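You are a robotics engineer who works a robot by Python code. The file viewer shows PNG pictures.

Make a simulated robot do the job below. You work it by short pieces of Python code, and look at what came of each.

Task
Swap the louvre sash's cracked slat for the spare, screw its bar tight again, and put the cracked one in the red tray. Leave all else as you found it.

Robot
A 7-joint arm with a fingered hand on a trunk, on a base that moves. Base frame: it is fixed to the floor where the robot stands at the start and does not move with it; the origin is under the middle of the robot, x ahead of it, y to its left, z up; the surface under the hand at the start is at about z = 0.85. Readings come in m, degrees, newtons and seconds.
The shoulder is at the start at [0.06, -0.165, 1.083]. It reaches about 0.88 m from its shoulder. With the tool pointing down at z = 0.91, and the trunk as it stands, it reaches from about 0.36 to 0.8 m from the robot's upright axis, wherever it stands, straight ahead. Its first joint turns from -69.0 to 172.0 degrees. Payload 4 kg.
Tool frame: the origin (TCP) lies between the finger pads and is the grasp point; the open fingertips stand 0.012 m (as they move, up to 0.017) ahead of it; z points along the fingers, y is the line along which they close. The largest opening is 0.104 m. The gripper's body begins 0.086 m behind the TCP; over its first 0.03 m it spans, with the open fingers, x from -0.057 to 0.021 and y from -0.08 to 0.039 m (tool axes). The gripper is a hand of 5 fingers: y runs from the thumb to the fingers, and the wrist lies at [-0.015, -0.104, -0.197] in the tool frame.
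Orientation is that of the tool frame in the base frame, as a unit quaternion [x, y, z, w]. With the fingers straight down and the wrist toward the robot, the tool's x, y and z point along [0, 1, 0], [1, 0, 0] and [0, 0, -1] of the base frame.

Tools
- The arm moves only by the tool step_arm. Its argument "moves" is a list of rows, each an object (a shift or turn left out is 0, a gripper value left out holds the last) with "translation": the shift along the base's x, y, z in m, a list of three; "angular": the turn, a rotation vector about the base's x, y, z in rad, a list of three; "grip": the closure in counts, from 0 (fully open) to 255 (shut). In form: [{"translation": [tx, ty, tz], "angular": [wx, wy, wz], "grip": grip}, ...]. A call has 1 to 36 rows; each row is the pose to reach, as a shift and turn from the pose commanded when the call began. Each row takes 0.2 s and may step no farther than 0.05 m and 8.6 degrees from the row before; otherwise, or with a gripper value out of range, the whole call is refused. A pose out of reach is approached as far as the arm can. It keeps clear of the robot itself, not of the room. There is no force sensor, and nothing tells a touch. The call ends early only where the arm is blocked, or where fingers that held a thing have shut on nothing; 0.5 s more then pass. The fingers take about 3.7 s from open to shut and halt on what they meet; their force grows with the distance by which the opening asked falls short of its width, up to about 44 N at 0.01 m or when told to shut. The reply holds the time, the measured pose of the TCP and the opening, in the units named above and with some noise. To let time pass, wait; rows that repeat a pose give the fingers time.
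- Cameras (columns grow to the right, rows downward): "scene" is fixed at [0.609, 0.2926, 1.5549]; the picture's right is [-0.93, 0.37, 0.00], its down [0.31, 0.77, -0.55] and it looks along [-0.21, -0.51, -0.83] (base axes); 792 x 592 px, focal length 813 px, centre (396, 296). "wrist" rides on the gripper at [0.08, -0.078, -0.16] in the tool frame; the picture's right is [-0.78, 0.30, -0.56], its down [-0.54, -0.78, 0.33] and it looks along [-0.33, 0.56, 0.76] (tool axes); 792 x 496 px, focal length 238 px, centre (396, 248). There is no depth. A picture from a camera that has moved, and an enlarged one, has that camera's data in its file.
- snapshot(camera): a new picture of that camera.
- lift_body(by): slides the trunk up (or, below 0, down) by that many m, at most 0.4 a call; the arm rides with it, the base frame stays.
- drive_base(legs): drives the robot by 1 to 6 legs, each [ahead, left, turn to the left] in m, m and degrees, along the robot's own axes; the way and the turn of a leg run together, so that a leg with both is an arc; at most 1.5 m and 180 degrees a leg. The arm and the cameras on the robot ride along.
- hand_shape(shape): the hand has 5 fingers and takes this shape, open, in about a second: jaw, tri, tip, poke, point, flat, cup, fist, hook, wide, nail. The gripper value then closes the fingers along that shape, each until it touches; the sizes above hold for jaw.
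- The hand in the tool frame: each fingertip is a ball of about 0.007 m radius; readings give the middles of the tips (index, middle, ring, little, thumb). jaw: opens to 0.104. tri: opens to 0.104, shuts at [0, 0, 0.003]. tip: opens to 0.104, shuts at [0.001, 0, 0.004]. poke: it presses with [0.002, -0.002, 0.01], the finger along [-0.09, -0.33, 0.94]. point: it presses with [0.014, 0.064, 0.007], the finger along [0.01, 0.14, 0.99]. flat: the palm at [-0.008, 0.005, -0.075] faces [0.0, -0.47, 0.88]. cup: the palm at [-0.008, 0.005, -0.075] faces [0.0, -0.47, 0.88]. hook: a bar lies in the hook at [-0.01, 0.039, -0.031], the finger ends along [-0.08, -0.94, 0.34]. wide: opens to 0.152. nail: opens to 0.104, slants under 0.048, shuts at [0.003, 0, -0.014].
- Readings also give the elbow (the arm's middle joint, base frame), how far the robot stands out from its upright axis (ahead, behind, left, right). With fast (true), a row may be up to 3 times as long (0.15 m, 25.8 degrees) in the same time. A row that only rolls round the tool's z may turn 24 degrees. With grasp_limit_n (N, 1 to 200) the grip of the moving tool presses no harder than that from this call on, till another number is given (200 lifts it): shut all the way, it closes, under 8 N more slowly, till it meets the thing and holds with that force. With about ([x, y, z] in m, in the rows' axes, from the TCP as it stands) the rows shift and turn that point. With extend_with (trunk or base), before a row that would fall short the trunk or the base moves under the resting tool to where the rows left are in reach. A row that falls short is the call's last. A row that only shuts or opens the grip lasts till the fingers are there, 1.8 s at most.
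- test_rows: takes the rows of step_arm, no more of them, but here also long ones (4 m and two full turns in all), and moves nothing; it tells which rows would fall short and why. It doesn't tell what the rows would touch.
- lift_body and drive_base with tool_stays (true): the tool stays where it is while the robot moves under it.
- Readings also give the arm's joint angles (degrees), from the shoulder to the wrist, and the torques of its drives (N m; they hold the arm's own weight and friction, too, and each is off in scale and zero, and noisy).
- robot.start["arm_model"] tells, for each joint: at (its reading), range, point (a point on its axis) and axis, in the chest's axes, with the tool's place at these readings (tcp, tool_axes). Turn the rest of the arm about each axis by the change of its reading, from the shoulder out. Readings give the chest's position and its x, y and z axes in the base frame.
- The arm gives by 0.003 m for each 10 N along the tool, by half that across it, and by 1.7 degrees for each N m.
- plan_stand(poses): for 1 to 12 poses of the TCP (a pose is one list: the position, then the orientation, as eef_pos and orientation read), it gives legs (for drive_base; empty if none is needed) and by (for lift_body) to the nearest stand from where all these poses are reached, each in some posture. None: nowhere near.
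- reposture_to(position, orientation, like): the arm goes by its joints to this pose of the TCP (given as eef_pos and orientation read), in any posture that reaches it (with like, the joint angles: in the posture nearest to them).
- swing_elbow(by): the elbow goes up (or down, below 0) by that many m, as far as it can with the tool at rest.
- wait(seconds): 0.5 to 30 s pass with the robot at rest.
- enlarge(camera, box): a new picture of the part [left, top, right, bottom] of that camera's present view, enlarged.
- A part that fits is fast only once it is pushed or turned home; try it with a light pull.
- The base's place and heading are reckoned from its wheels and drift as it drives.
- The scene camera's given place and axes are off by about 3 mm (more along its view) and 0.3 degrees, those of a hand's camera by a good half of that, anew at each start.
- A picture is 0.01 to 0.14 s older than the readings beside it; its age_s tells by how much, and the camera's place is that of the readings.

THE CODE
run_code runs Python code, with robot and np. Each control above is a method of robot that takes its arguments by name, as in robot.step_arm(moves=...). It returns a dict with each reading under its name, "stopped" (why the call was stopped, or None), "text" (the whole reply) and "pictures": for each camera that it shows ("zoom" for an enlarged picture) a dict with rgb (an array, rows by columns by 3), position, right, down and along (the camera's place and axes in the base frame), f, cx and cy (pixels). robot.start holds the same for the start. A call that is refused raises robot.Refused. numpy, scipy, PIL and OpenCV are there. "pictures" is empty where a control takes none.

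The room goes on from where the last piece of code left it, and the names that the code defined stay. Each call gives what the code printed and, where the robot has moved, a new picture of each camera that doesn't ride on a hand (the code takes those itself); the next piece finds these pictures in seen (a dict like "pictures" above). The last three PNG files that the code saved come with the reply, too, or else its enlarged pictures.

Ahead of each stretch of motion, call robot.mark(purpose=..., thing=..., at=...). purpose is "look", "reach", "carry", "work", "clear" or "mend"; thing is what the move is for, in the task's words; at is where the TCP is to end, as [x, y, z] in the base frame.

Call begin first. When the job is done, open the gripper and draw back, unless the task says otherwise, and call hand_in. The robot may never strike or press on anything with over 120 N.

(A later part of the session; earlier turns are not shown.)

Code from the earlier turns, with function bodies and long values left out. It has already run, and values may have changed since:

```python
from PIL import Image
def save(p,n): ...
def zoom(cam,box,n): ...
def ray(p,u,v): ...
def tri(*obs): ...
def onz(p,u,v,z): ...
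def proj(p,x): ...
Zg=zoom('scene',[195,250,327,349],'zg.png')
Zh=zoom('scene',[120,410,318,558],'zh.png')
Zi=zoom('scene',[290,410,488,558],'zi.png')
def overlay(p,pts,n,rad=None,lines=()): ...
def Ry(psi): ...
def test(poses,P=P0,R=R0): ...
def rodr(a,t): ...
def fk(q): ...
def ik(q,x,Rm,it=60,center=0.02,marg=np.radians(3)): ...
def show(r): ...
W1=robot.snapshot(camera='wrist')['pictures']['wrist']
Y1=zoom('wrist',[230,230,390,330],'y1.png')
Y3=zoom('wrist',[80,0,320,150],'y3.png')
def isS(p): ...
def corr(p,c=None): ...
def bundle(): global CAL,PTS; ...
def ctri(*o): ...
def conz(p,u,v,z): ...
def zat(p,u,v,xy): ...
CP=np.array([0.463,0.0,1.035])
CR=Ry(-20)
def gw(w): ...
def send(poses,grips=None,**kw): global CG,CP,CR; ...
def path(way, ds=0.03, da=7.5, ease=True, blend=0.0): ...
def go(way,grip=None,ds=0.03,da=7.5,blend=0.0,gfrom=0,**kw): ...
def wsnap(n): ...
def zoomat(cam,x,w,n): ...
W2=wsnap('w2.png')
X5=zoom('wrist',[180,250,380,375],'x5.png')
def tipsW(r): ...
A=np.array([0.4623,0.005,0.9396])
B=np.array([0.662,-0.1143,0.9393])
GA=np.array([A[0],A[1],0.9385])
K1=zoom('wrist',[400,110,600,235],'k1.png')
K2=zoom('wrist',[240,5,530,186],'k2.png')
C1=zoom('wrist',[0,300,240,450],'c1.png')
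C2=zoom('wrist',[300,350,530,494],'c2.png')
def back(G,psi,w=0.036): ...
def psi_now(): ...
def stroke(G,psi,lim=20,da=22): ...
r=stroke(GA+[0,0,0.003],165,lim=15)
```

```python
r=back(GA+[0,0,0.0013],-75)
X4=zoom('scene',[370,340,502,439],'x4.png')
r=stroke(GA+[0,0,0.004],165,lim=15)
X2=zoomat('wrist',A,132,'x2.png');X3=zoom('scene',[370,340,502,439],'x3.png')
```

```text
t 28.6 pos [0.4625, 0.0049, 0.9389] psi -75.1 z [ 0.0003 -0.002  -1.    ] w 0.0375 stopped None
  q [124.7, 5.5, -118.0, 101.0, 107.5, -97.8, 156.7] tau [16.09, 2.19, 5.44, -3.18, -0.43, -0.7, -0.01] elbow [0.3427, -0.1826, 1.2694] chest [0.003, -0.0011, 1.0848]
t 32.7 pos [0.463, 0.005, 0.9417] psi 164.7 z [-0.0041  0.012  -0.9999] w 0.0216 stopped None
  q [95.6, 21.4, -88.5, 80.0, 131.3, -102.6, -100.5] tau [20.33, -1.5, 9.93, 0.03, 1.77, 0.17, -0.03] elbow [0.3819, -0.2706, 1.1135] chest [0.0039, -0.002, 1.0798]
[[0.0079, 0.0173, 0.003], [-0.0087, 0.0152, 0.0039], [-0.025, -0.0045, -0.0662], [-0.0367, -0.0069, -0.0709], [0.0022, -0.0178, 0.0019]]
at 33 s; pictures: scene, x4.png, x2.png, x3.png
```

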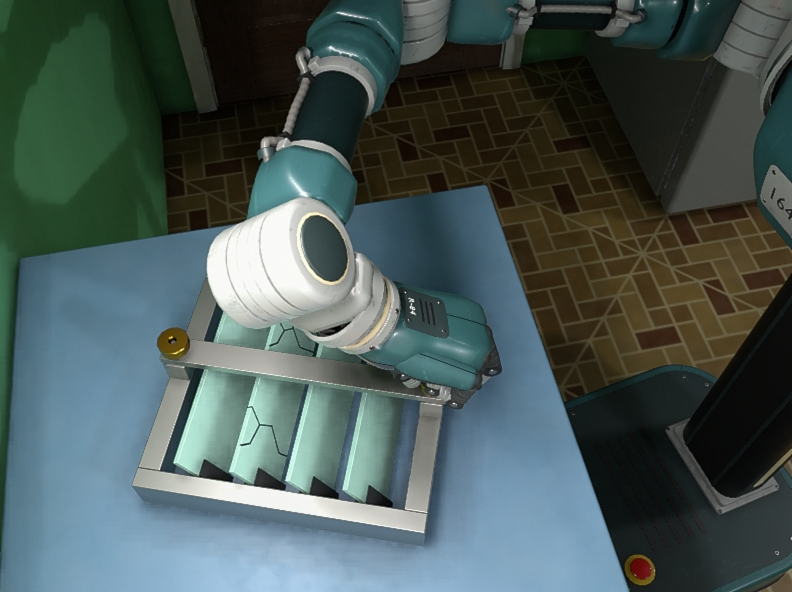

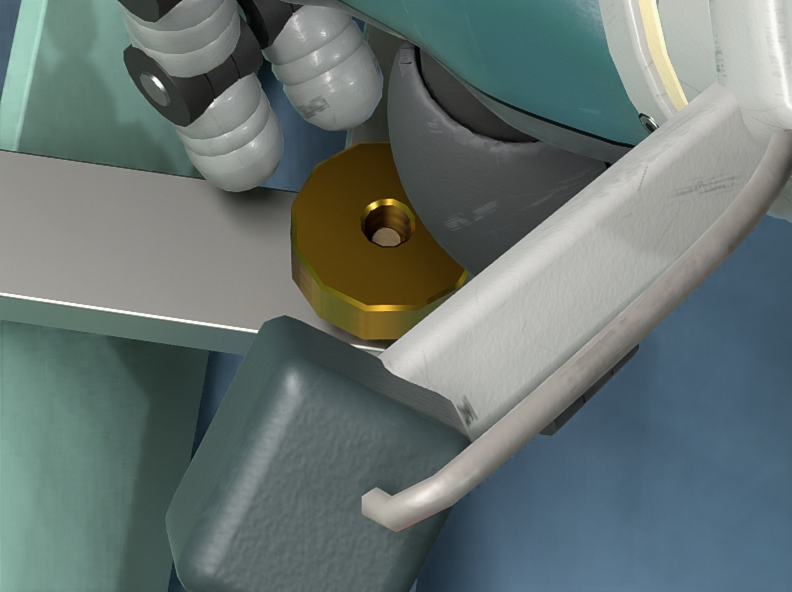

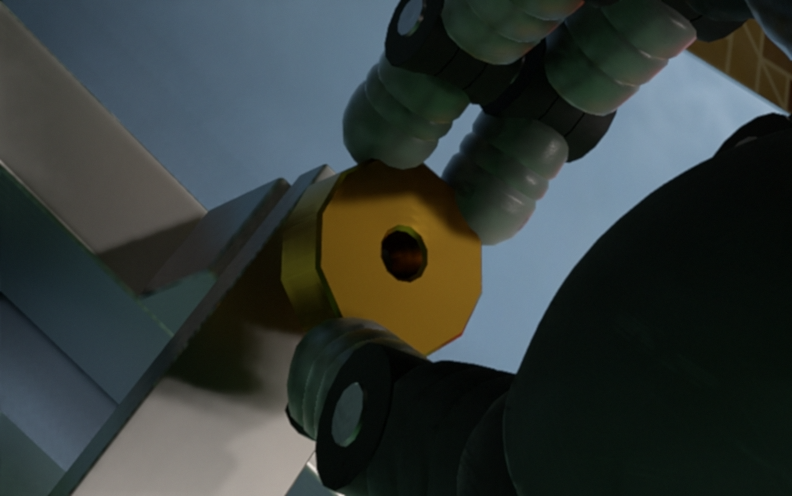

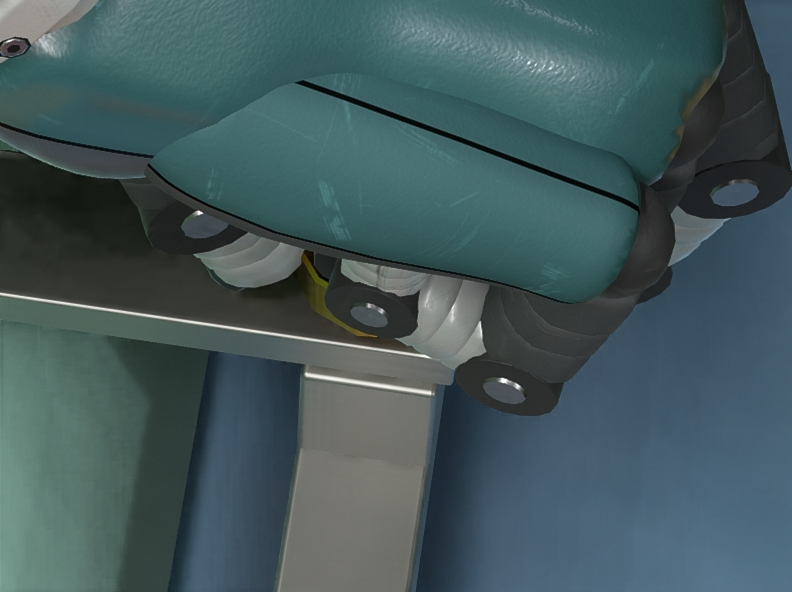

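```python
r=send([(CP,CR)],[gw(0.036)])
G=GA+[0,0,0.002]
r=send(path([(G,Ry(45)),(G,Ry(-75))],da=22))
X4=zoom('scene',[370,340,502,439],'x4.png')
r=stroke(GA+[0,0,0.0045],165,lim=15)
X2=zoomat('wrist',A,132,'x2.png');X3=zoom('scene',[370,340,502,439],'x3.png')
```

```text
t 34.2 pos [0.4622, 0.0057, 0.9412] psi 165.0 z [-0.0052  0.0035 -1.    ] w 0.037 stopped None
  q [95.7, 21.2, -88.5, 79.9, 131.2, -103.1, -100.2] tau [18.86, -0.28, 7.56, -0.48, 0.6, -0.22, 0.04] elbow [0.3822, -0.2687, 1.1168] chest [0.003, -0.0018, 1.0818]
t 37.4 pos [0.4618, 0.0054, 0.9402] psi -75.3 z [ 0.0059  0.0008 -1.    ] w 0.0369 stopped None
  q [122.9, 6.5, -115.7, 101.2, 105.9, -100.0, 157.7] tau [16.15, 2.87, 5.66, -3.06, -0.4, -0.86, -0.01] elbow [0.3499, -0.1838, 1.2599] chest [0.0028, -0.0011, 1.0833]
t 41.5 pos [0.4632, 0.0048, 0.9417] psi 164.7 z [ 0.0027  0.0096 -1.    ] w 0.0206 stopped None
  q [94.4, 21.5, -86.7, 80.2, 129.8, -103.4, -99.8] tau [19.1, -0.97, 8.27, 0.31, 1.21, -0.25, 0.09] elbow [0.3847, -0.2728, 1.1096] chest [0.0037, -0.0013, 1.0844]
[[0.0087, 0.0182, 0.0029], [-0.0087, 0.0169, 0.0035], [-0.0251, -0.0051, -0.0649], [-0.0372, -0.0059, -0.0713], [0.0014, -0.0178, 0.0031]]
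at 42 s; pictures: scene, x4.png, x2.png, x3.png
```

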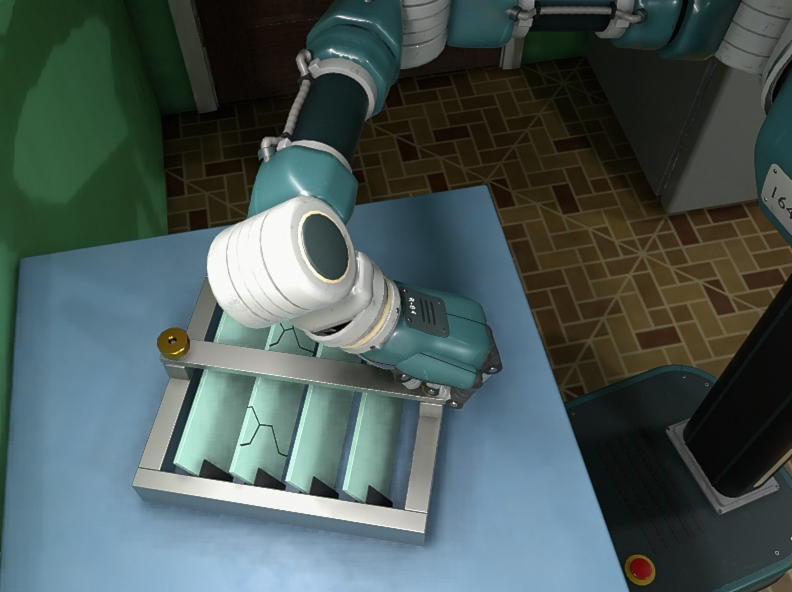

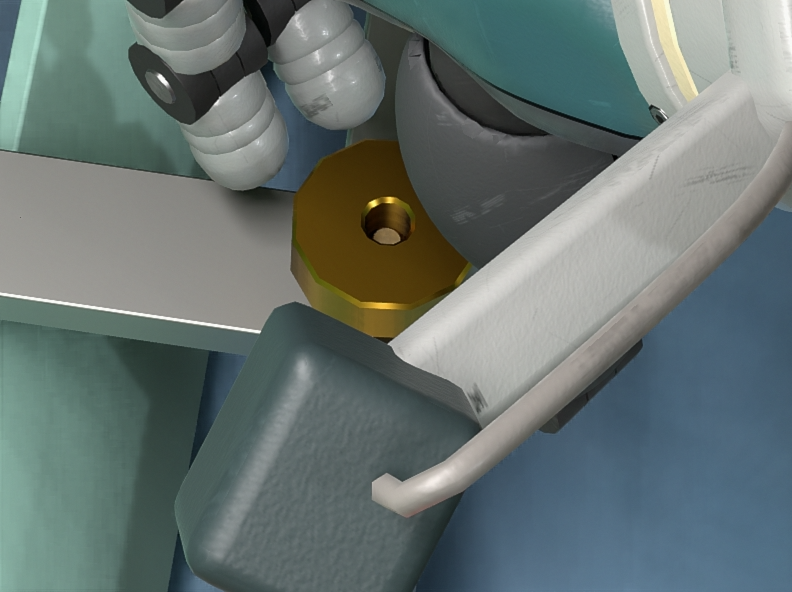

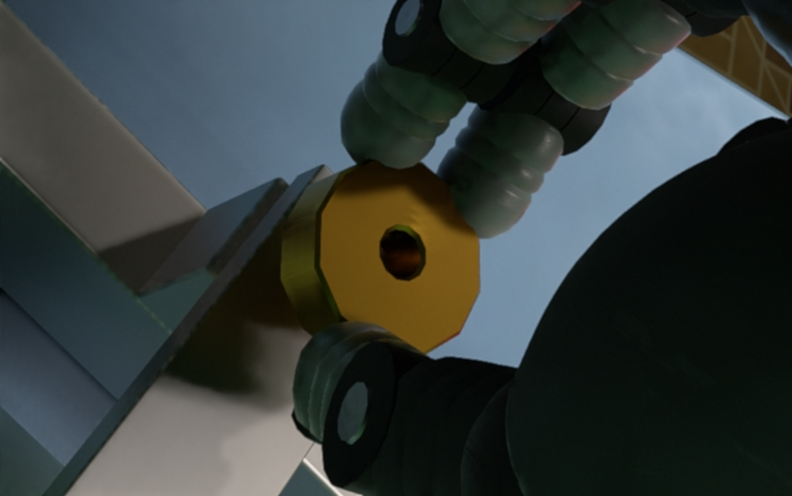

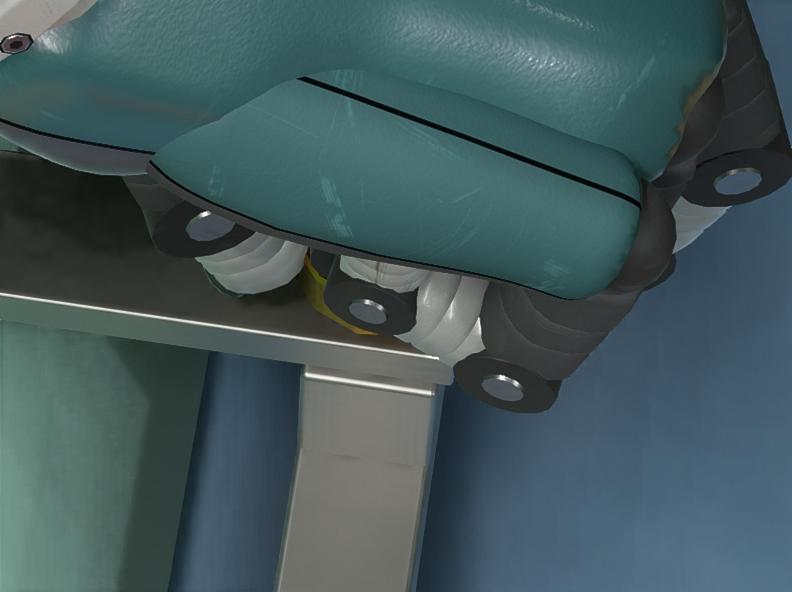

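```python
r=send([(CP+[0,0,0.002],CR)]);print(r['fingertips'])
X2=zoomat('wrist',A,132,'x2.png');X3=zoom('scene',[370,340,502,439],'x3.png')
```

```text
t 42.1 pos [0.4633, 0.0046, 0.942] psi 164.7 z [-0.0005  0.0072 -1.    ] w 0.0206 stopped None
  q [96.0, 21.4, -88.6, 80.0, 131.2, -102.7, -100.4] tau [20.86, -1.51, 9.41, -0.04, 1.75, -0.13, 0.02] elbow [0.3823, -0.2719, 1.118] chest [0.0044, -0.0017, 1.0809]
[[0.0087, 0.0182, 0.0029], [-0.0087, 0.0169, 0.0035], [-0.024, -0.0039, -0.0664], [-0.0367, -0.004, -0.0712], [-0.0001, -0.0187, 0.0034]]
at 42 s; pictures: scene, x2.png, x3.png
```

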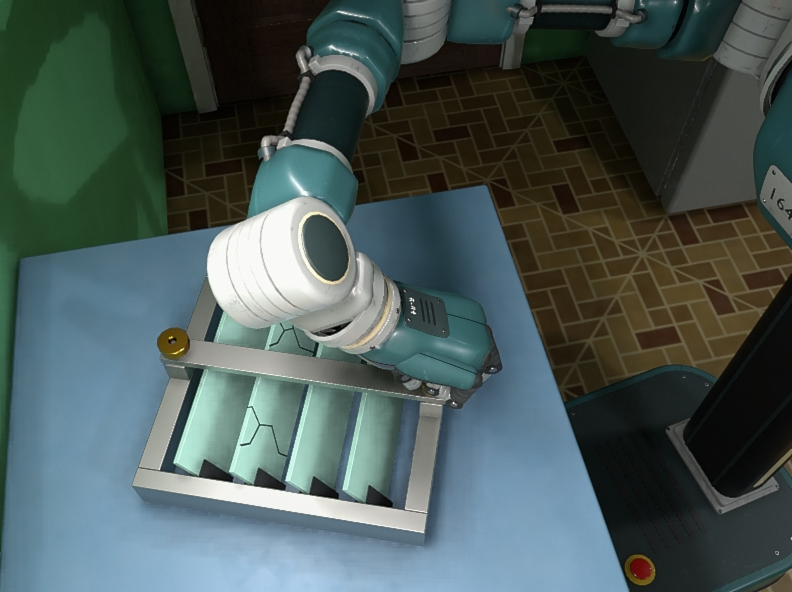

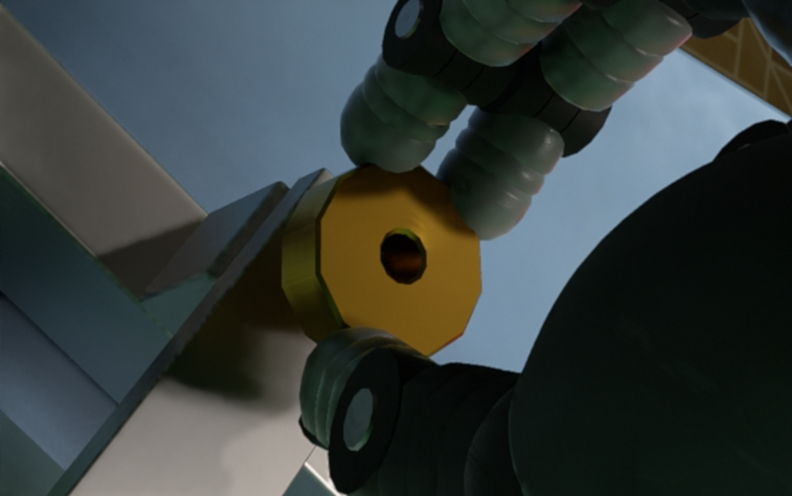

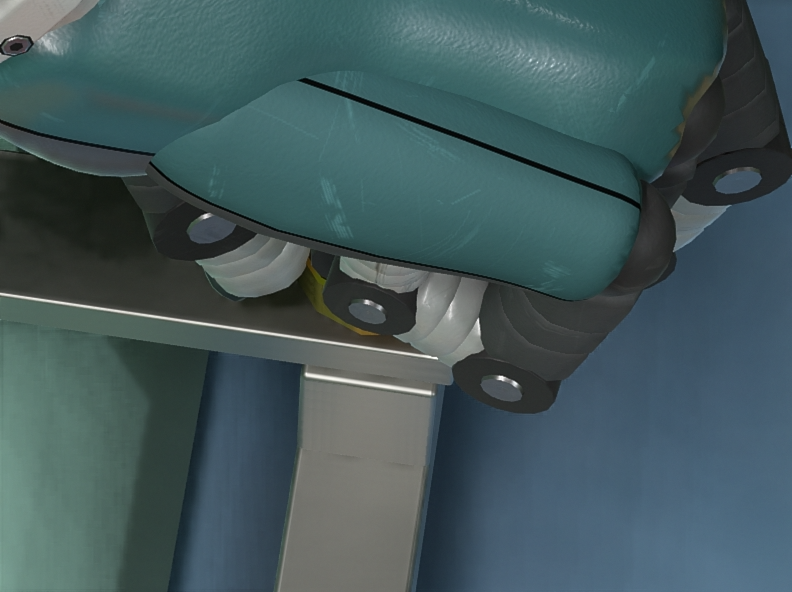

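```python
BOXA=[370,340,502,439];BOXB=[130,305,262,404]
def crops(ps,box,n,k=3):
    ims=[Image.fromarray(np.asarray(p['rgb']).astype(np.uint8)).crop(box).resize(((box[2]-box[0])*k,(box[3]-box[1])*k),Image.BICUBIC) for p in ps]
    o=Image.new('RGB',(sum(i.width for i in ims),ims[0].height))
    for j,i in enumerate(ims):o.paste(i,(j*i.width,0))
    o.save(n)
prevE=X3;prevS=X4
r=back(GA+[0,0,0.0025],-75)
X4=zoom('scene',BOXA,'x4.png')
r=stroke(GA+[0,0,0.0055],165,lim=15)
X2=zoomat('wrist',A,132,'x2.png');X3=zoom('scene',BOXA,'x3.png')
crops([prevS,X4],(280,120,460,370),'cs.png');crops([prevE,X3],(280,220,460,370),'ce.png');save(X2,'x2.png')
```

```text
t 46.3 pos [0.4614, 0.0052, 0.9407] psi -75.1 z [ 0.002   0.0003 -1.    ] w 0.0365 stopped None
  q [120.8, 7.4, -113.6, 101.1, 104.1, -102.3, 157.8] tau [15.89, 2.83, 5.84, -3.17, -0.38, -0.71, 0.06] elbow [0.3526, -0.1893, 1.2533] chest [0.0025, -0.0006, 1.0833]
t 50.5 pos [0.4635, 0.0036, 0.9429] psi 164.7 z [-0.0053  0.0136 -0.9999] w 0.0199 stopped None
  q [96.3, 21.5, -89.6, 80.1, 131.9, -102.1, -100.9] tau [20.34, -2.27, 9.59, 0.83, 1.79, 0.39, -0.1] elbow [0.3811, -0.2715, 1.117] chest [0.0046, -0.0029, 1.0829]
[[0.0092, 0.0165, 0.0041], [-0.0078, 0.0164, 0.0035], [-0.0246, -0.004, -0.0659], [-0.0366, -0.0051, -0.0696], [0.0002, -0.0182, 0.003]]
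at 50 s; pictures: scene, cs.png, ce.png, x2.png
```

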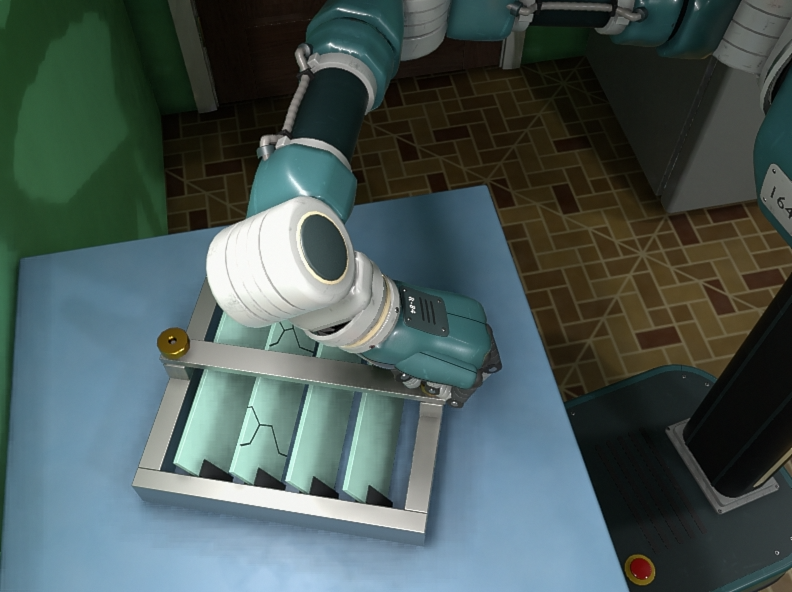

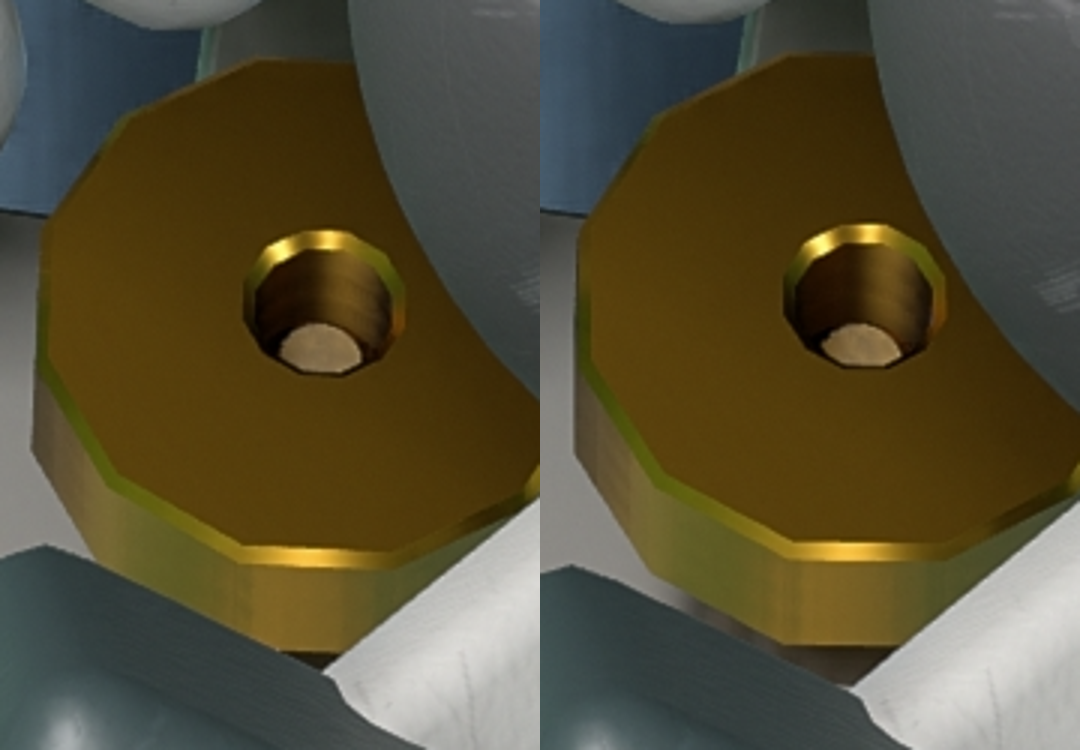

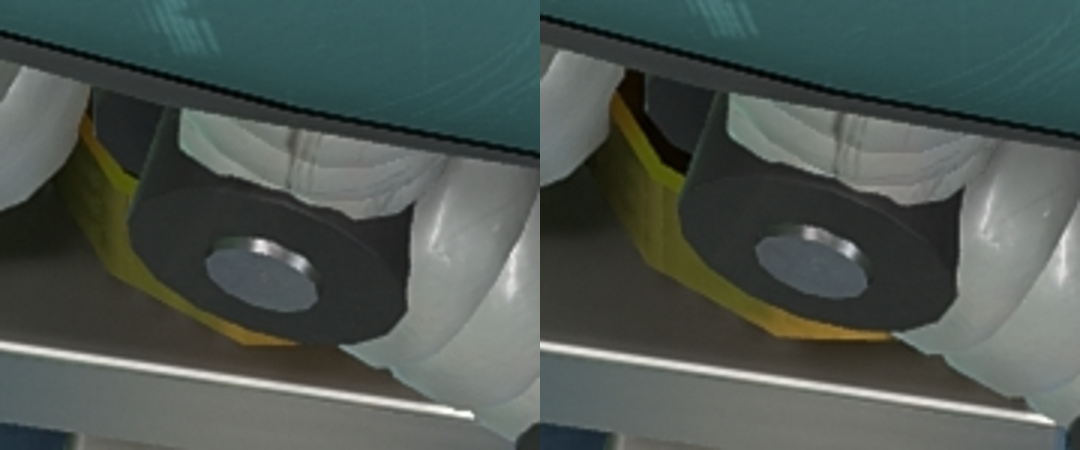

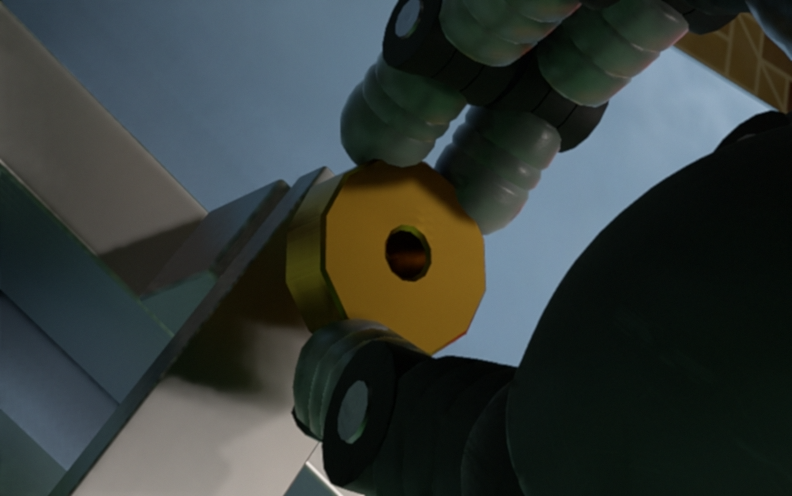

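```python
nA=5
def unA():
    global X3,X4,X2,nA,r
    prevE=X3;prevS=X4;h=nA*0.00067
    r=back(GA+[0,0,h-0.0002],-75)
    X4=zoom('scene',BOXA,'x4.png')
    r=stroke(GA+[0,0,h+0.0027],165,lim=15);nA+=1
    X2=zoomat('wrist',A,132,'x2.png');X3=zoom('scene',BOXA,'x3.png')
    crops([prevS,X4],(280,120,460,370),'cs.png',2);crops([prevE,X3],(280,220,460,370),'ce.png');save(X2,'x2.png')
unA()
```

```text
t 54.6 pos [0.4641, 0.0062, 0.943] psi -75.3 z [ 0.0062 -0.0012 -1.    ] w 0.0365 stopped None
  q [124.9, 5.7, -117.7, 101.1, 107.5, -98.0, 156.8] tau [16.2, 2.55, 5.73, -3.51, -0.3, -0.7, 0.11] elbow [0.3447, -0.1804, 1.2701] chest [0.0032, -0.0016, 1.0831]
t 58.6 pos [0.4621, 0.0059, 0.9441] psi 164.6 z [-0.0013  0.0116 -0.9999] w 0.0193 stopped None
  q [95.1, 21.5, -87.5, 80.1, 130.7, -103.1, -99.9] tau [21.24, -0.18, 9.03, -0.54, 1.21, -0.1, 0.05] elbow [0.3831, -0.2704, 1.1138] chest [0.004, -0.0017, 1.0831]
[[0.0105, 0.0161, 0.0046], [-0.008, 0.0151, 0.0035], [-0.0246, -0.0035, -0.0662], [-0.0369, -0.0051, -0.0702], [0.0004, -0.0182, 0.0042]]
at 59 s; pictures: scene, cs.png, ce.png, x2.png
```

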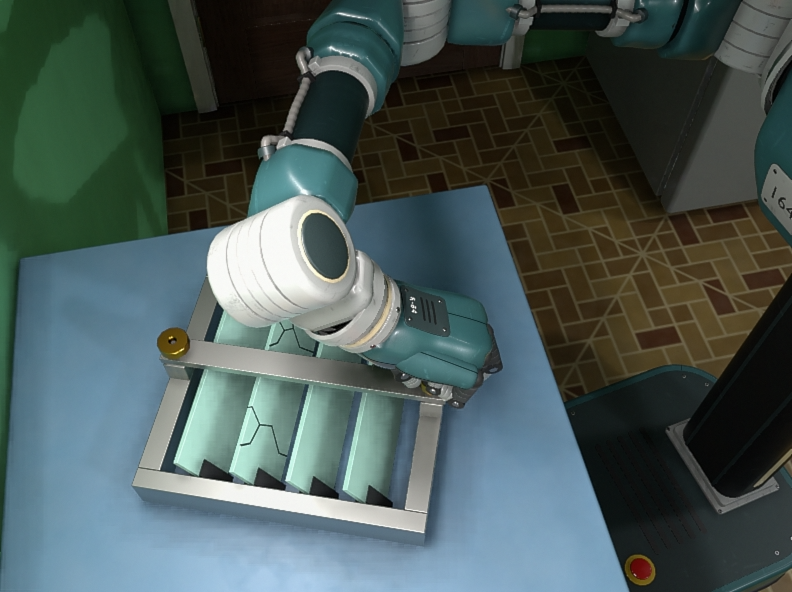

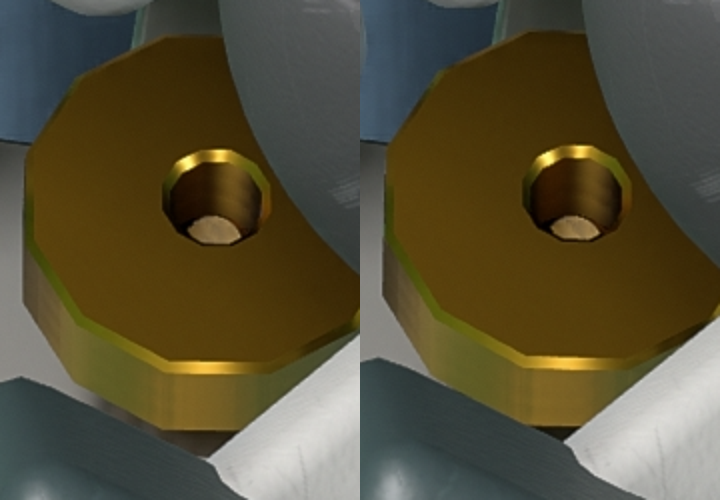

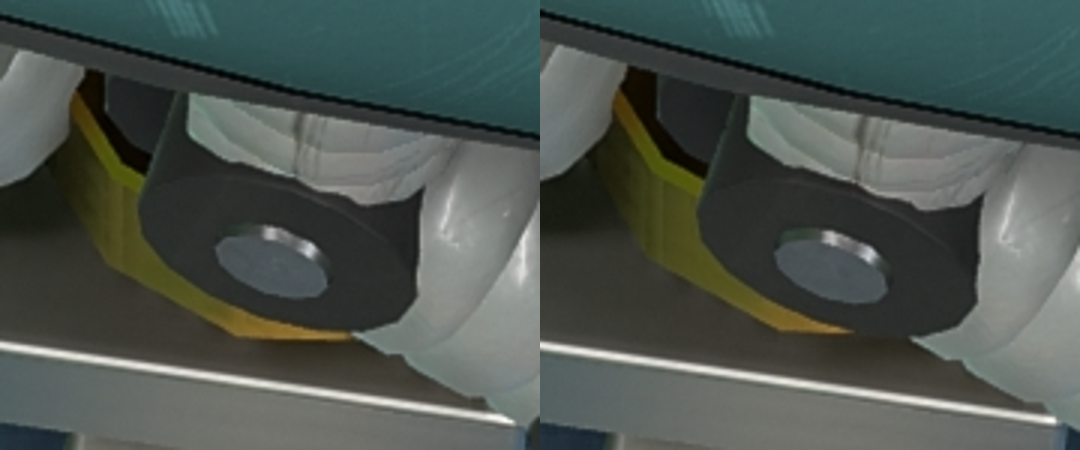

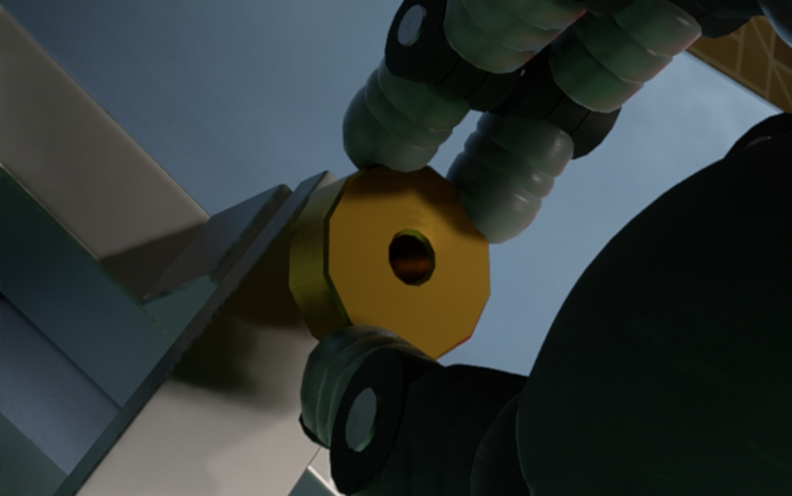

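```python
unA()
```

```text
t 62.7 pos [0.4617, 0.0051, 0.9422] psi -75.4 z [ 0.002   0.0003 -1.    ] w 0.035 stopped None
  q [122.4, 6.9, -115.0, 101.1, 105.7, -100.9, 157.6] tau [16.29, 2.23, 5.84, -3.01, -0.34, -0.78, 0.04] elbow [0.3555, -0.1894, 1.2577] chest [0.0022, -0.0009, 1.0831]
t 66.9 pos [0.4621, 0.0051, 0.9474] psi 164.9 z [-0.0036  0.0048 -1.    ] w 0.0181 stopped None
  q [96.7, 21.3, -89.8, 80.0, 132.2, -102.3, -100.8] tau [19.68, -0.42, 7.46, -0.55, 0.69, -0.35, 0.09] elbow [0.3803, -0.2668, 1.1217] chest [0.0041, -0.0019, 1.0844]
[[0.0096, 0.0158, 0.0042], [-0.0089, 0.0159, 0.0042], [-0.0246, -0.0046, -0.0663], [-0.037, -0.0054, -0.0708], [0.0006, -0.0191, 0.0038]]
at 67 s; pictures: scene, cs.png, ce.png, x2.png
```

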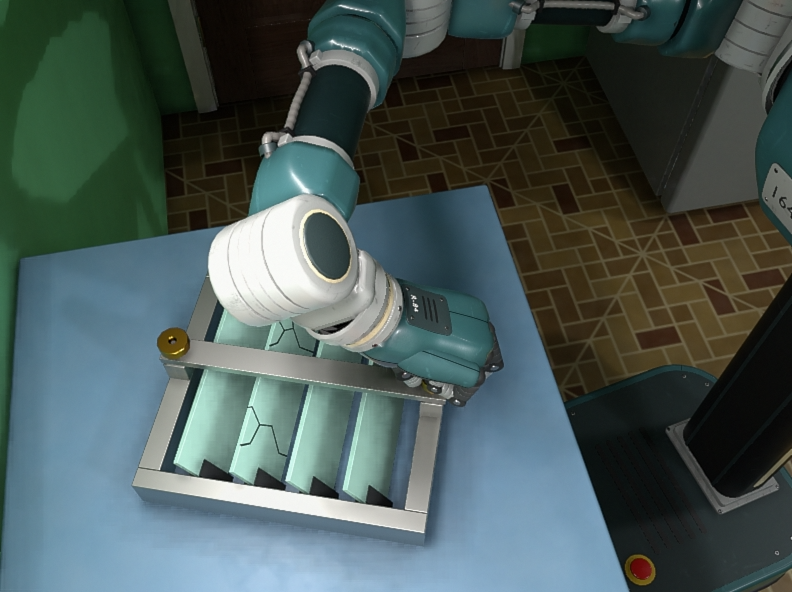

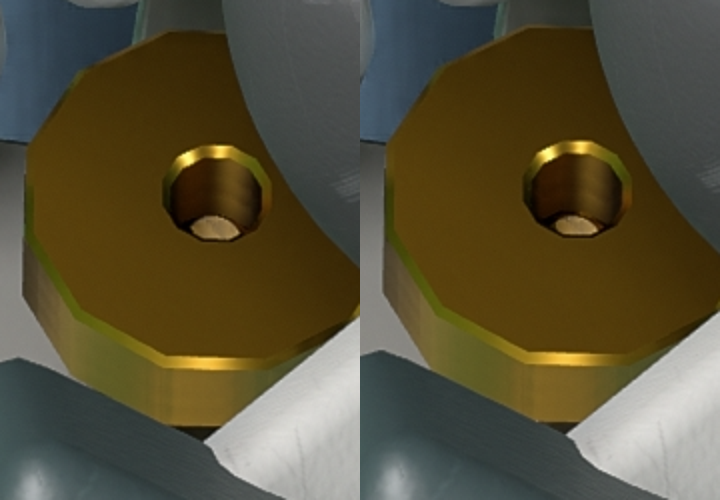

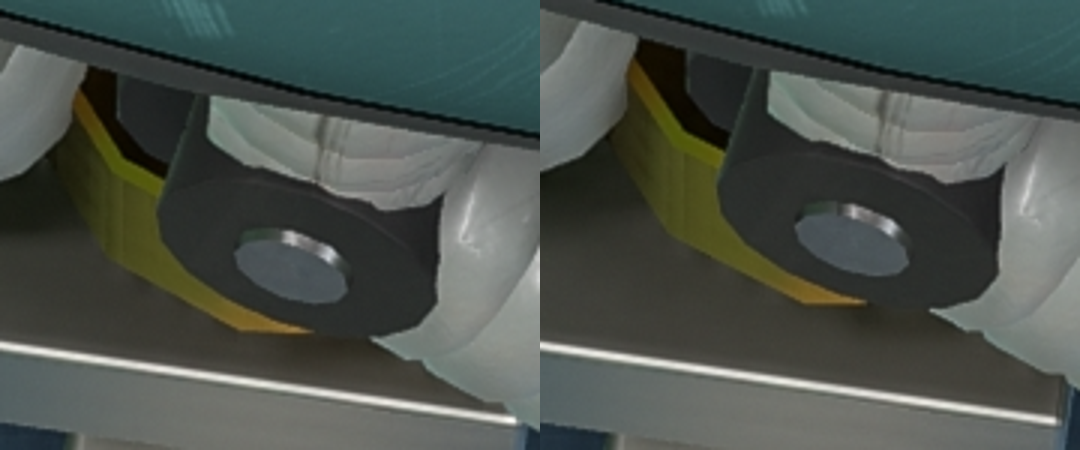

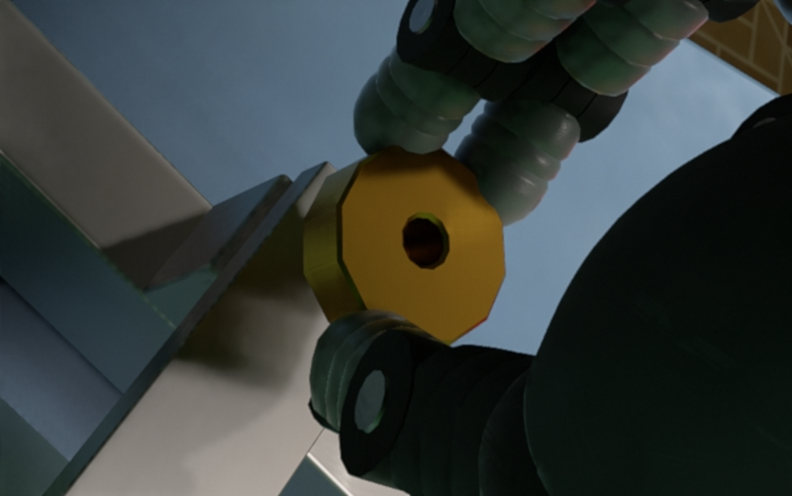

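```python
print('table',zat(Zi,535,543,PTS['fr_pn']),zat(Y1,55,189,PTS['fr_pn']))
PA=np.array([0.395,0.07,0.8665])
robot.mark(purpose='carry',thing='near nut of the bar',at=PA.tolist())
r=go([([A[0],A[1],0.958],Ry(165),0.008),([A[0],A[1],0.972],Ry(160),0.015),([PA[0],PA[1],0.955],Ry(115)),(PA+[0,0,0.015],Ry(90)),(PA,Ry(90),0.007)],blend=0.8,da=8)
print(r['fingertips'])
X2=zoomat('wrist',PA,132,'x2.png');X3=zoomat('scene',PA,132,'x3.png');X4=zoom('scene',BOXA,'x4.png')
```

```text
table [0.5139 0.1112 0.8544] [0.5142 0.1114 0.8534]
t 70.1 pos [0.3956, 0.0688, 0.8665] psi 90.1 z [-0.004 -0.002 -1.   ] w 0.0181 stopped None
  q [106.3, 32.7, -111.7, 118.4, 104.6, -36.1, -12.9] tau [15.12, -0.32, 7.87, -1.04, 0.08, 0.73, -0.01] elbow [0.3461, -0.3331, 1.1608] chest [0.0026, -0.0007, 1.0827]
[[0.0096, 0.0158, 0.0042], [-0.008, 0.0165, 0.0041], [-0.0246, -0.0046, -0.0663], [-0.037, -0.0054, -0.0708], [-0.0013, -0.0192, 0.003]]
at 70 s; pictures: scene, x2.png, x3.png, x4.png
```

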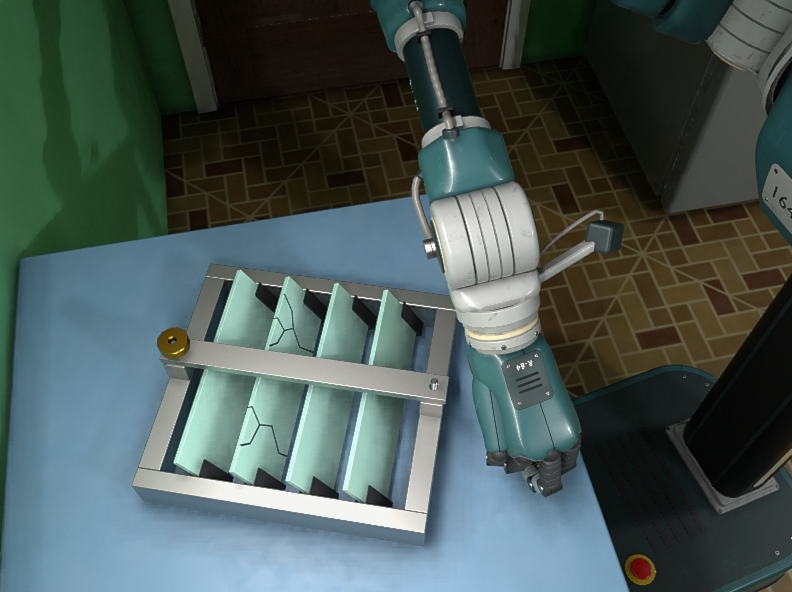

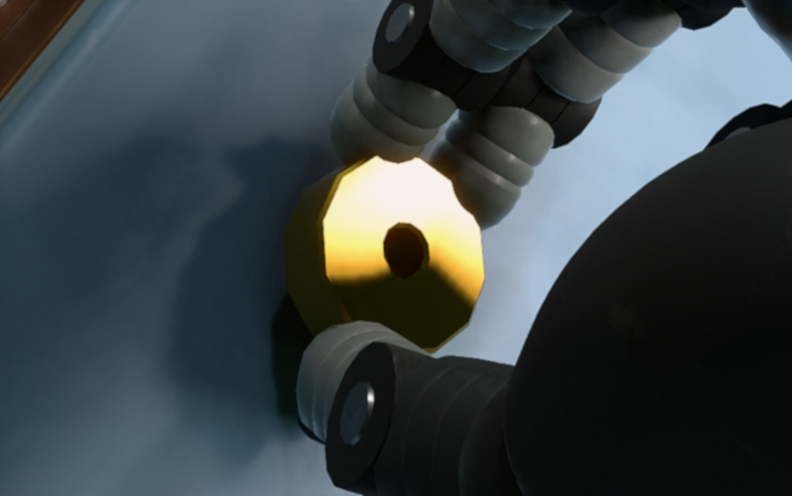

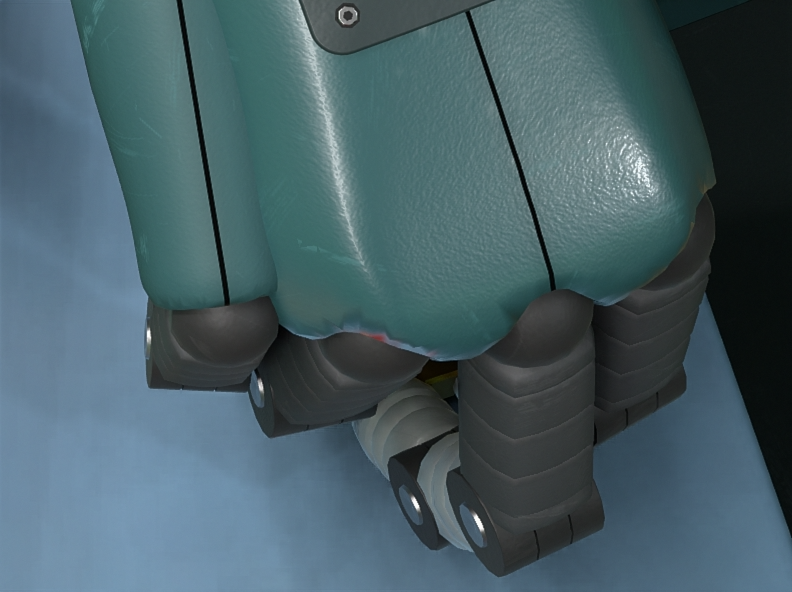

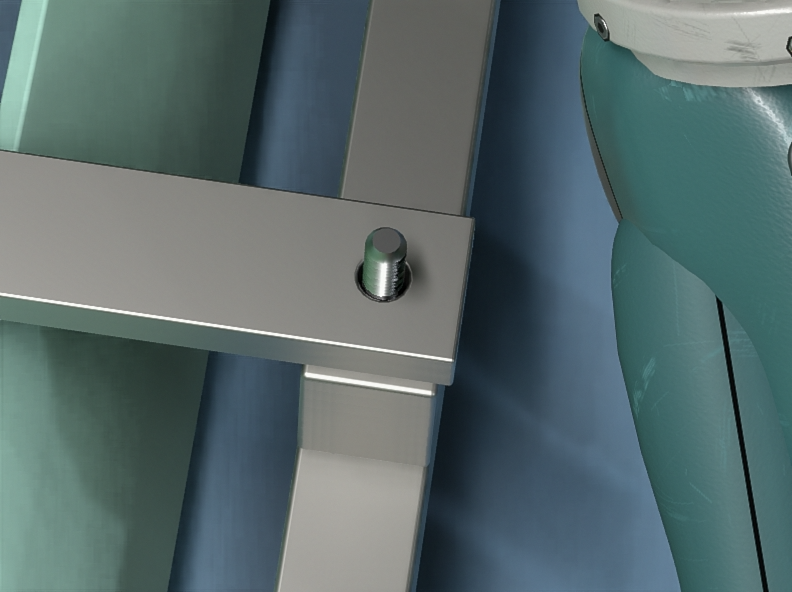

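```python
SA_bare=X4
save(K1,'k1.png');save(K2,'k2.png');W5=wsnap('w5.png')
```

```text
at 70 s; pictures: k1.png, k2.png, w5.png
```

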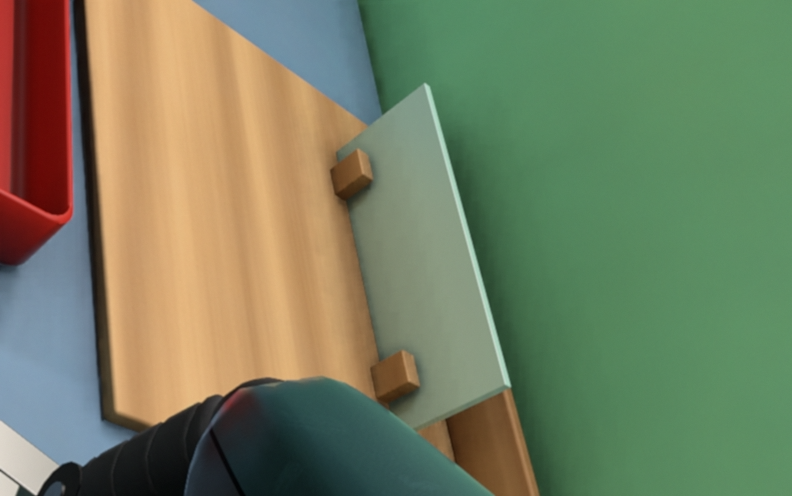

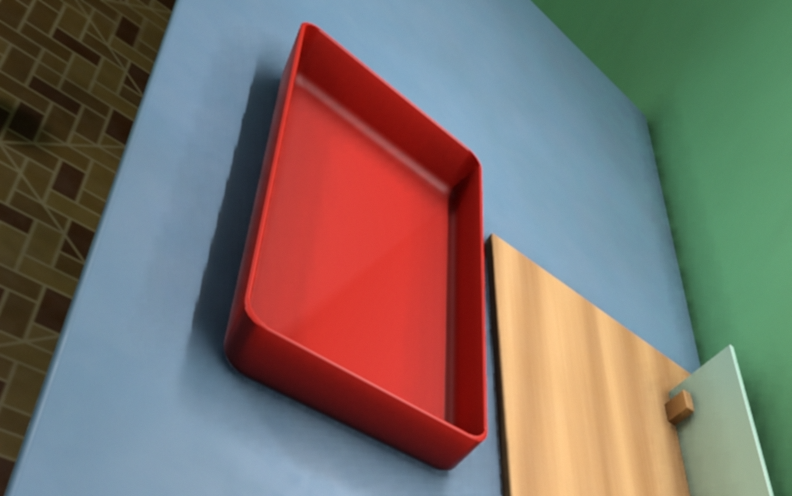

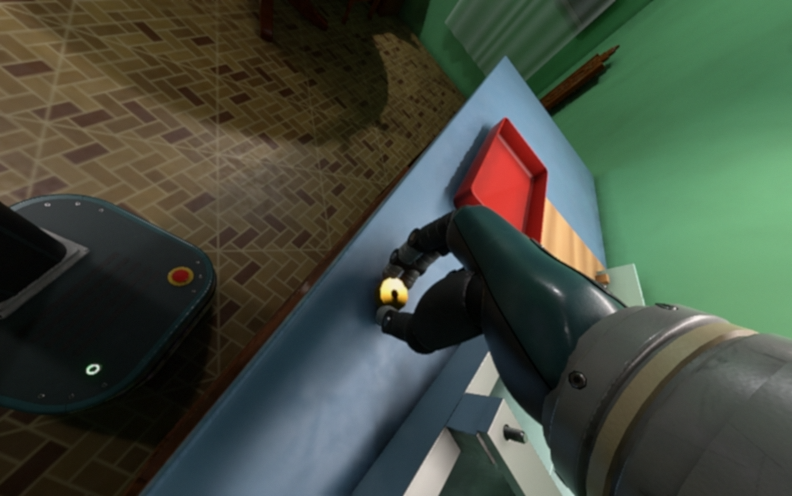

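```python
U=(B-A)*[1,1,0];print(np.linalg.norm(U));U/=np.linalg.norm(U);ZZ=np.array([0,0,1.]);V=np.cross(ZZ,U);HS=np.degrees(np.arctan2(U[1],U[0]));print('heading',HS)
O=np.array([A[0],A[1],0]);MS=np.array([U,V,ZZ])
def toS(x): return MS@(np.array(x)-O)
def frS(u,v,z): return O+MS.T@np.array([u,v,z])
for k in PTS:print(k,toS(PTS[k]))
def t(n,*o):
    x,e=ctri(*o);print(n,x,'S',toS(x),np.array(e)*1000);return x
sp1=t('spare top -y',(Y3,592,178),(K1,508,386))
print(zat(Y3,577,295,sp1),conz(K1,426,84,sp1[2]))
t('spare top +y',(W5,634,264),(K1,426,84))
t('block',(Y3,524,246),(K1,411,389))
t('tray near +y',(K2,305,23),(W5,505,118));t('tray far +y',(K2,479,158),(W5,547,168));t('tray far -y',(K2,484,438),(W1,155,194));t('tray near -y',(K2,248,316),(W1,38,321))
print('back top',zat(Y3,731,243,conz(Y3,716,297,0.8585)),conz(Y3,716,297,0.8585))
t('crk top -y upperface',(Zg,563,159),(X4,713,119),(C1,49,354))
t('crk top -y lowerface',(Zg,541,163),(X4,720,116),(C1,12,384))
t('crk top +y upperface',(Zh,455,247),(X4,44,67))
t('crk top +y lowerface',(Zh,437,246),(X4,41,58))
t('clip -y inner top',(Zg,648,304),(X4,671,185),(C1,351,279))
t('clip -y inner top under',(C1,348,289),(X4,675,181))
t('clip -y outer top',(Zg,672,230),(X4,706,184),(C1,266,226))
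t('clip -y inner bottom',(C1,532,173),(Zg,772,425))
t('clip +y inner top',(Zh,557,230),(X4,133,176))
t('s1 clip +y inner top',(Zi,319,299),(X5,295,152),(C2,396,205))
t('s1 clip +y inner bottom',(Zi,412,369),(X5,299,269))
t('s1 top +y upperface',(Zi,227,319),(X5,197,66),(C2,426,292))
t('s1 top +y lowerface',(Zi,210,319),(X5,191,50),(C2,414,308))
t('s4 top +y upperface',(Zh,229,213),(X3,163,171))
t('s4 top -y upperface',(Zg,274,120),(X4,674,12))
```

```text
0.23262110824256688
heading -30.85392989960258
nutA [-0.     -0.      0.9396]
nutB [0.2326 0.     0.9393]
fr_mn [-0.0093 -0.118   0.891 ]
fr_mf [ 0.2424 -0.1178  0.8906]
fr_pn [-0.0099  0.1176  0.8909]
fr_pf [0.242  0.1181 0.8908]
crk1 [0.146  0.0503 0.9015]
crk2 [0.1385 0.0443 0.8886]
crk3 [0.1488 0.0703 0.9054]
crk4 [ 0.1471 -0.0459  0.9033]
crk5 [ 0.1416 -0.0549  0.8939]
in_pn [0.0092 0.1007 0.8908]
tab1 [-0.0218 -0.3047  0.8491]
tab2 [ 0.4626 -0.1179  0.8502]
brd [0.0516 0.1901 0.8585]
studA [-0.0001  0.      0.9358]
barAp [-0.0116  0.0118  0.9245]
spare top -y [0.8111 0.1626 0.9189] S [0.2187 0.3142 0.9189] [0.0567 0.0567]
[0.8111 0.1628 0.8579] [0.8384 0.3608 0.9189]
spare top +y [0.8263 0.351  0.9233] S [0.135  0.4838 0.9233] [0.3145 0.3145]
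block [0.8072 0.184  0.8742] S [0.2043 0.3306 0.8742] [1.4569 1.4569]
tray near +y [0.4858 0.4832 0.8844] S [-0.225   0.4226  0.8844] [0.7941 0.7941]
tray far +y [0.6182 0.4653 0.8854] S [-0.1023  0.4751  0.8854] [1.6845 1.6845]
tray far -y [0.5678 0.2028 0.8874] S [-0.0109  0.2239  0.8874] [0.5813 0.5813]
tray near -y [0.4388 0.2311 0.8819] S [-0.1362  0.182   0.8819] [0.5272 0.5272]
back top [0.8596 0.1053 0.8922] [0.8596 0.1051 0.8585]
crk top -y upperface [ 0.5132 -0.0001  1.1325] S [0.0464 0.0217 1.1325] [ 53.3416 100.4474  83.3682]
crk top -y lowerface [0.5138 0.0024 1.1375] S [0.0456 0.0242 1.1375] [ 55.4967 100.1724  83.9087]
crk top +y upperface [0.6105 0.2949 1.5575] S [-0.0215  0.3248  1.5575] [0. 0.]
crk top +y lowerface [0.6105 0.2949 1.5575] S [-0.0215  0.3248  1.5575] [0. 0.]
clip -y inner top [ 0.5062 -0.037   1.0323] S [ 0.0592 -0.0136  1.0323] [ 48.163  106.3428  76.1103]
clip -y inner top under [ 0.4798 -0.0394  1.0078] S [ 0.0378 -0.0291  1.0078] [89.0881 89.0881]
clip -y outer top [ 0.507  -0.0205  1.0768] S [0.0514 0.0011 1.0768] [ 45.5646 105.5741  82.2839]
clip -y inner bottom [ 0.5211 -0.1315  0.8612] S [ 0.1205 -0.0871  0.8612] [0.7183 0.7183]
clip +y inner top [0.6105 0.2949 1.5575] S [-0.0215  0.3248  1.5575] [0. 0.]
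s1 clip +y inner top [0.5443 0.0593 0.9028] S [0.0425 0.0887 0.9028] [1.6328 2.6234 3.9229]
s1 clip +y inner bottom [0.5253 0.068  0.8615] S [0.0218 0.0864 0.8615] [0.0422 0.0422]
s1 top +y upperface [0.5635 0.061  0.9133] S [0.0582 0.0999 0.9133] [0.4023 0.1984 0.5474]
s1 top +y lowerface [0.5668 0.0591 0.9114] S [0.0619 0.1    0.9114] [0.5089 0.1883 0.6844]
s4 top +y upperface [0.6105 0.2949 1.5575] S [-0.0215  0.3248  1.5575] [0. 0.]
s4 top -y upperface [0.6105 0.2949 1.5575] S [-0.0215  0.3248  1.5575] [0. 0.]
at 70 s; pictures: none, as the robot has not moved
```

```python
def zcam(p,box):
    H,W=p['rgb'].shape[:2];s=min(W/(box[2]-box[0]),H/(box[3]-box[1]));q=dict(p)
    q.update(f=p['f']*s,cx=(p['cx']-(box[0]+box[2])/2)*s+W/2,cy=(p['cy']-(box[1]+box[3])/2)*s+H/2);return q
V4=zcam(W2,[190,130,420,274]);V3=zcam(W2,[150,55,350,180])
t('crk top -y upperface',(Zg,563,159),(V4,713,119),(C1,49,354))
t('crk top -y lowerface',(Zg,541,163),(V4,717,114),(C1,12,384))
t('crk top +y upperface',(Zh,455,247),(V4,44,67))
t('crk top +y lowerface',(Zh,437,246),(V4,41,58))
t('clip -y inner top',(Zg,648,304),(V4,671,185),(C1,351,279))
t('clip -y inner top under',(C1,348,289),(V4,675,181))
t('clip -y outer top',(Zg,672,230),(V4,706,184),(C1,266,226))
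t('clip -y inner bottom',(C1,532,173),(Zg,772,425))
t('clip +y inner top',(Zh,557,230),(V4,133,176))
t('s1 clip +y inner top',(Zi,319,299),(X5,295,152))
t('s4 top +y upperface',(Zh,229,213),(V3,163,171))
t('s4 top -y upperface',(Zg,274,120),(V4,674,12))
def bright(p,n,g=0.45):
    a=np.asarray(p['rgb']).astype(float)/255;Image.fromarray((a**g*255).astype(np.uint8)).save(n)
bright(C1,'b1.png');bright(C2,'b2.png');bright(Zg,'b3.png')
```

```text
crk top -y upperface [ 0.5444 -0.1625  0.9095] S [ 0.1564 -0.1017  0.9095] [1.1616 0.9221 0.4131]
crk top -y lowerface [ 0.5467 -0.1631  0.9111] S [ 0.1586 -0.101   0.9111] [0.824  1.2102 1.0552]
crk top +y upperface [0.6452 0.0126 0.9147] S [0.1532 0.1003 0.9147] [0.1147 0.1147]
crk top +y lowerface [0.6488 0.0103 0.9124] S [0.1574 0.1001 0.9124] [0.1311 0.1311]
clip -y inner top [ 0.5375 -0.1438  0.8884] S [ 0.1409 -0.0891  0.8884] [1.0859 0.9585 0.1577]
clip -y inner top under [ 0.5384 -0.1427  0.8915] S [ 0.1411 -0.0877  0.8915] [0.2605 0.2605]
clip -y outer top [ 0.5296 -0.1554  0.8913] S [ 0.14   -0.1032  0.8913] [0.7332 0.1906 0.8804]
clip -y inner bottom [ 0.5211 -0.1315  0.8612] S [ 0.1205 -0.0871  0.8612] [0.7183 0.7183]
clip +y inner top [0.6249 0.0083 0.895 ] S [0.138  0.0862 0.895 ] [0.1037 0.1037]
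s1 clip +y inner top [0.5423 0.0574 0.8951] S [0.0418 0.0861 0.8951] [0.1569 0.1569]
s4 top +y upperface [ 0.6873 -0.0126  0.9134] S [0.2022 0.1003 0.9134] [0.1265 0.1265]
s4 top -y upperface [ 0.5853 -0.1864  0.9103] S [ 0.2038 -0.1012  0.9103] [0.6373 0.6373]
at 70 s; pictures: b1.png, b2.png, b3.png
```

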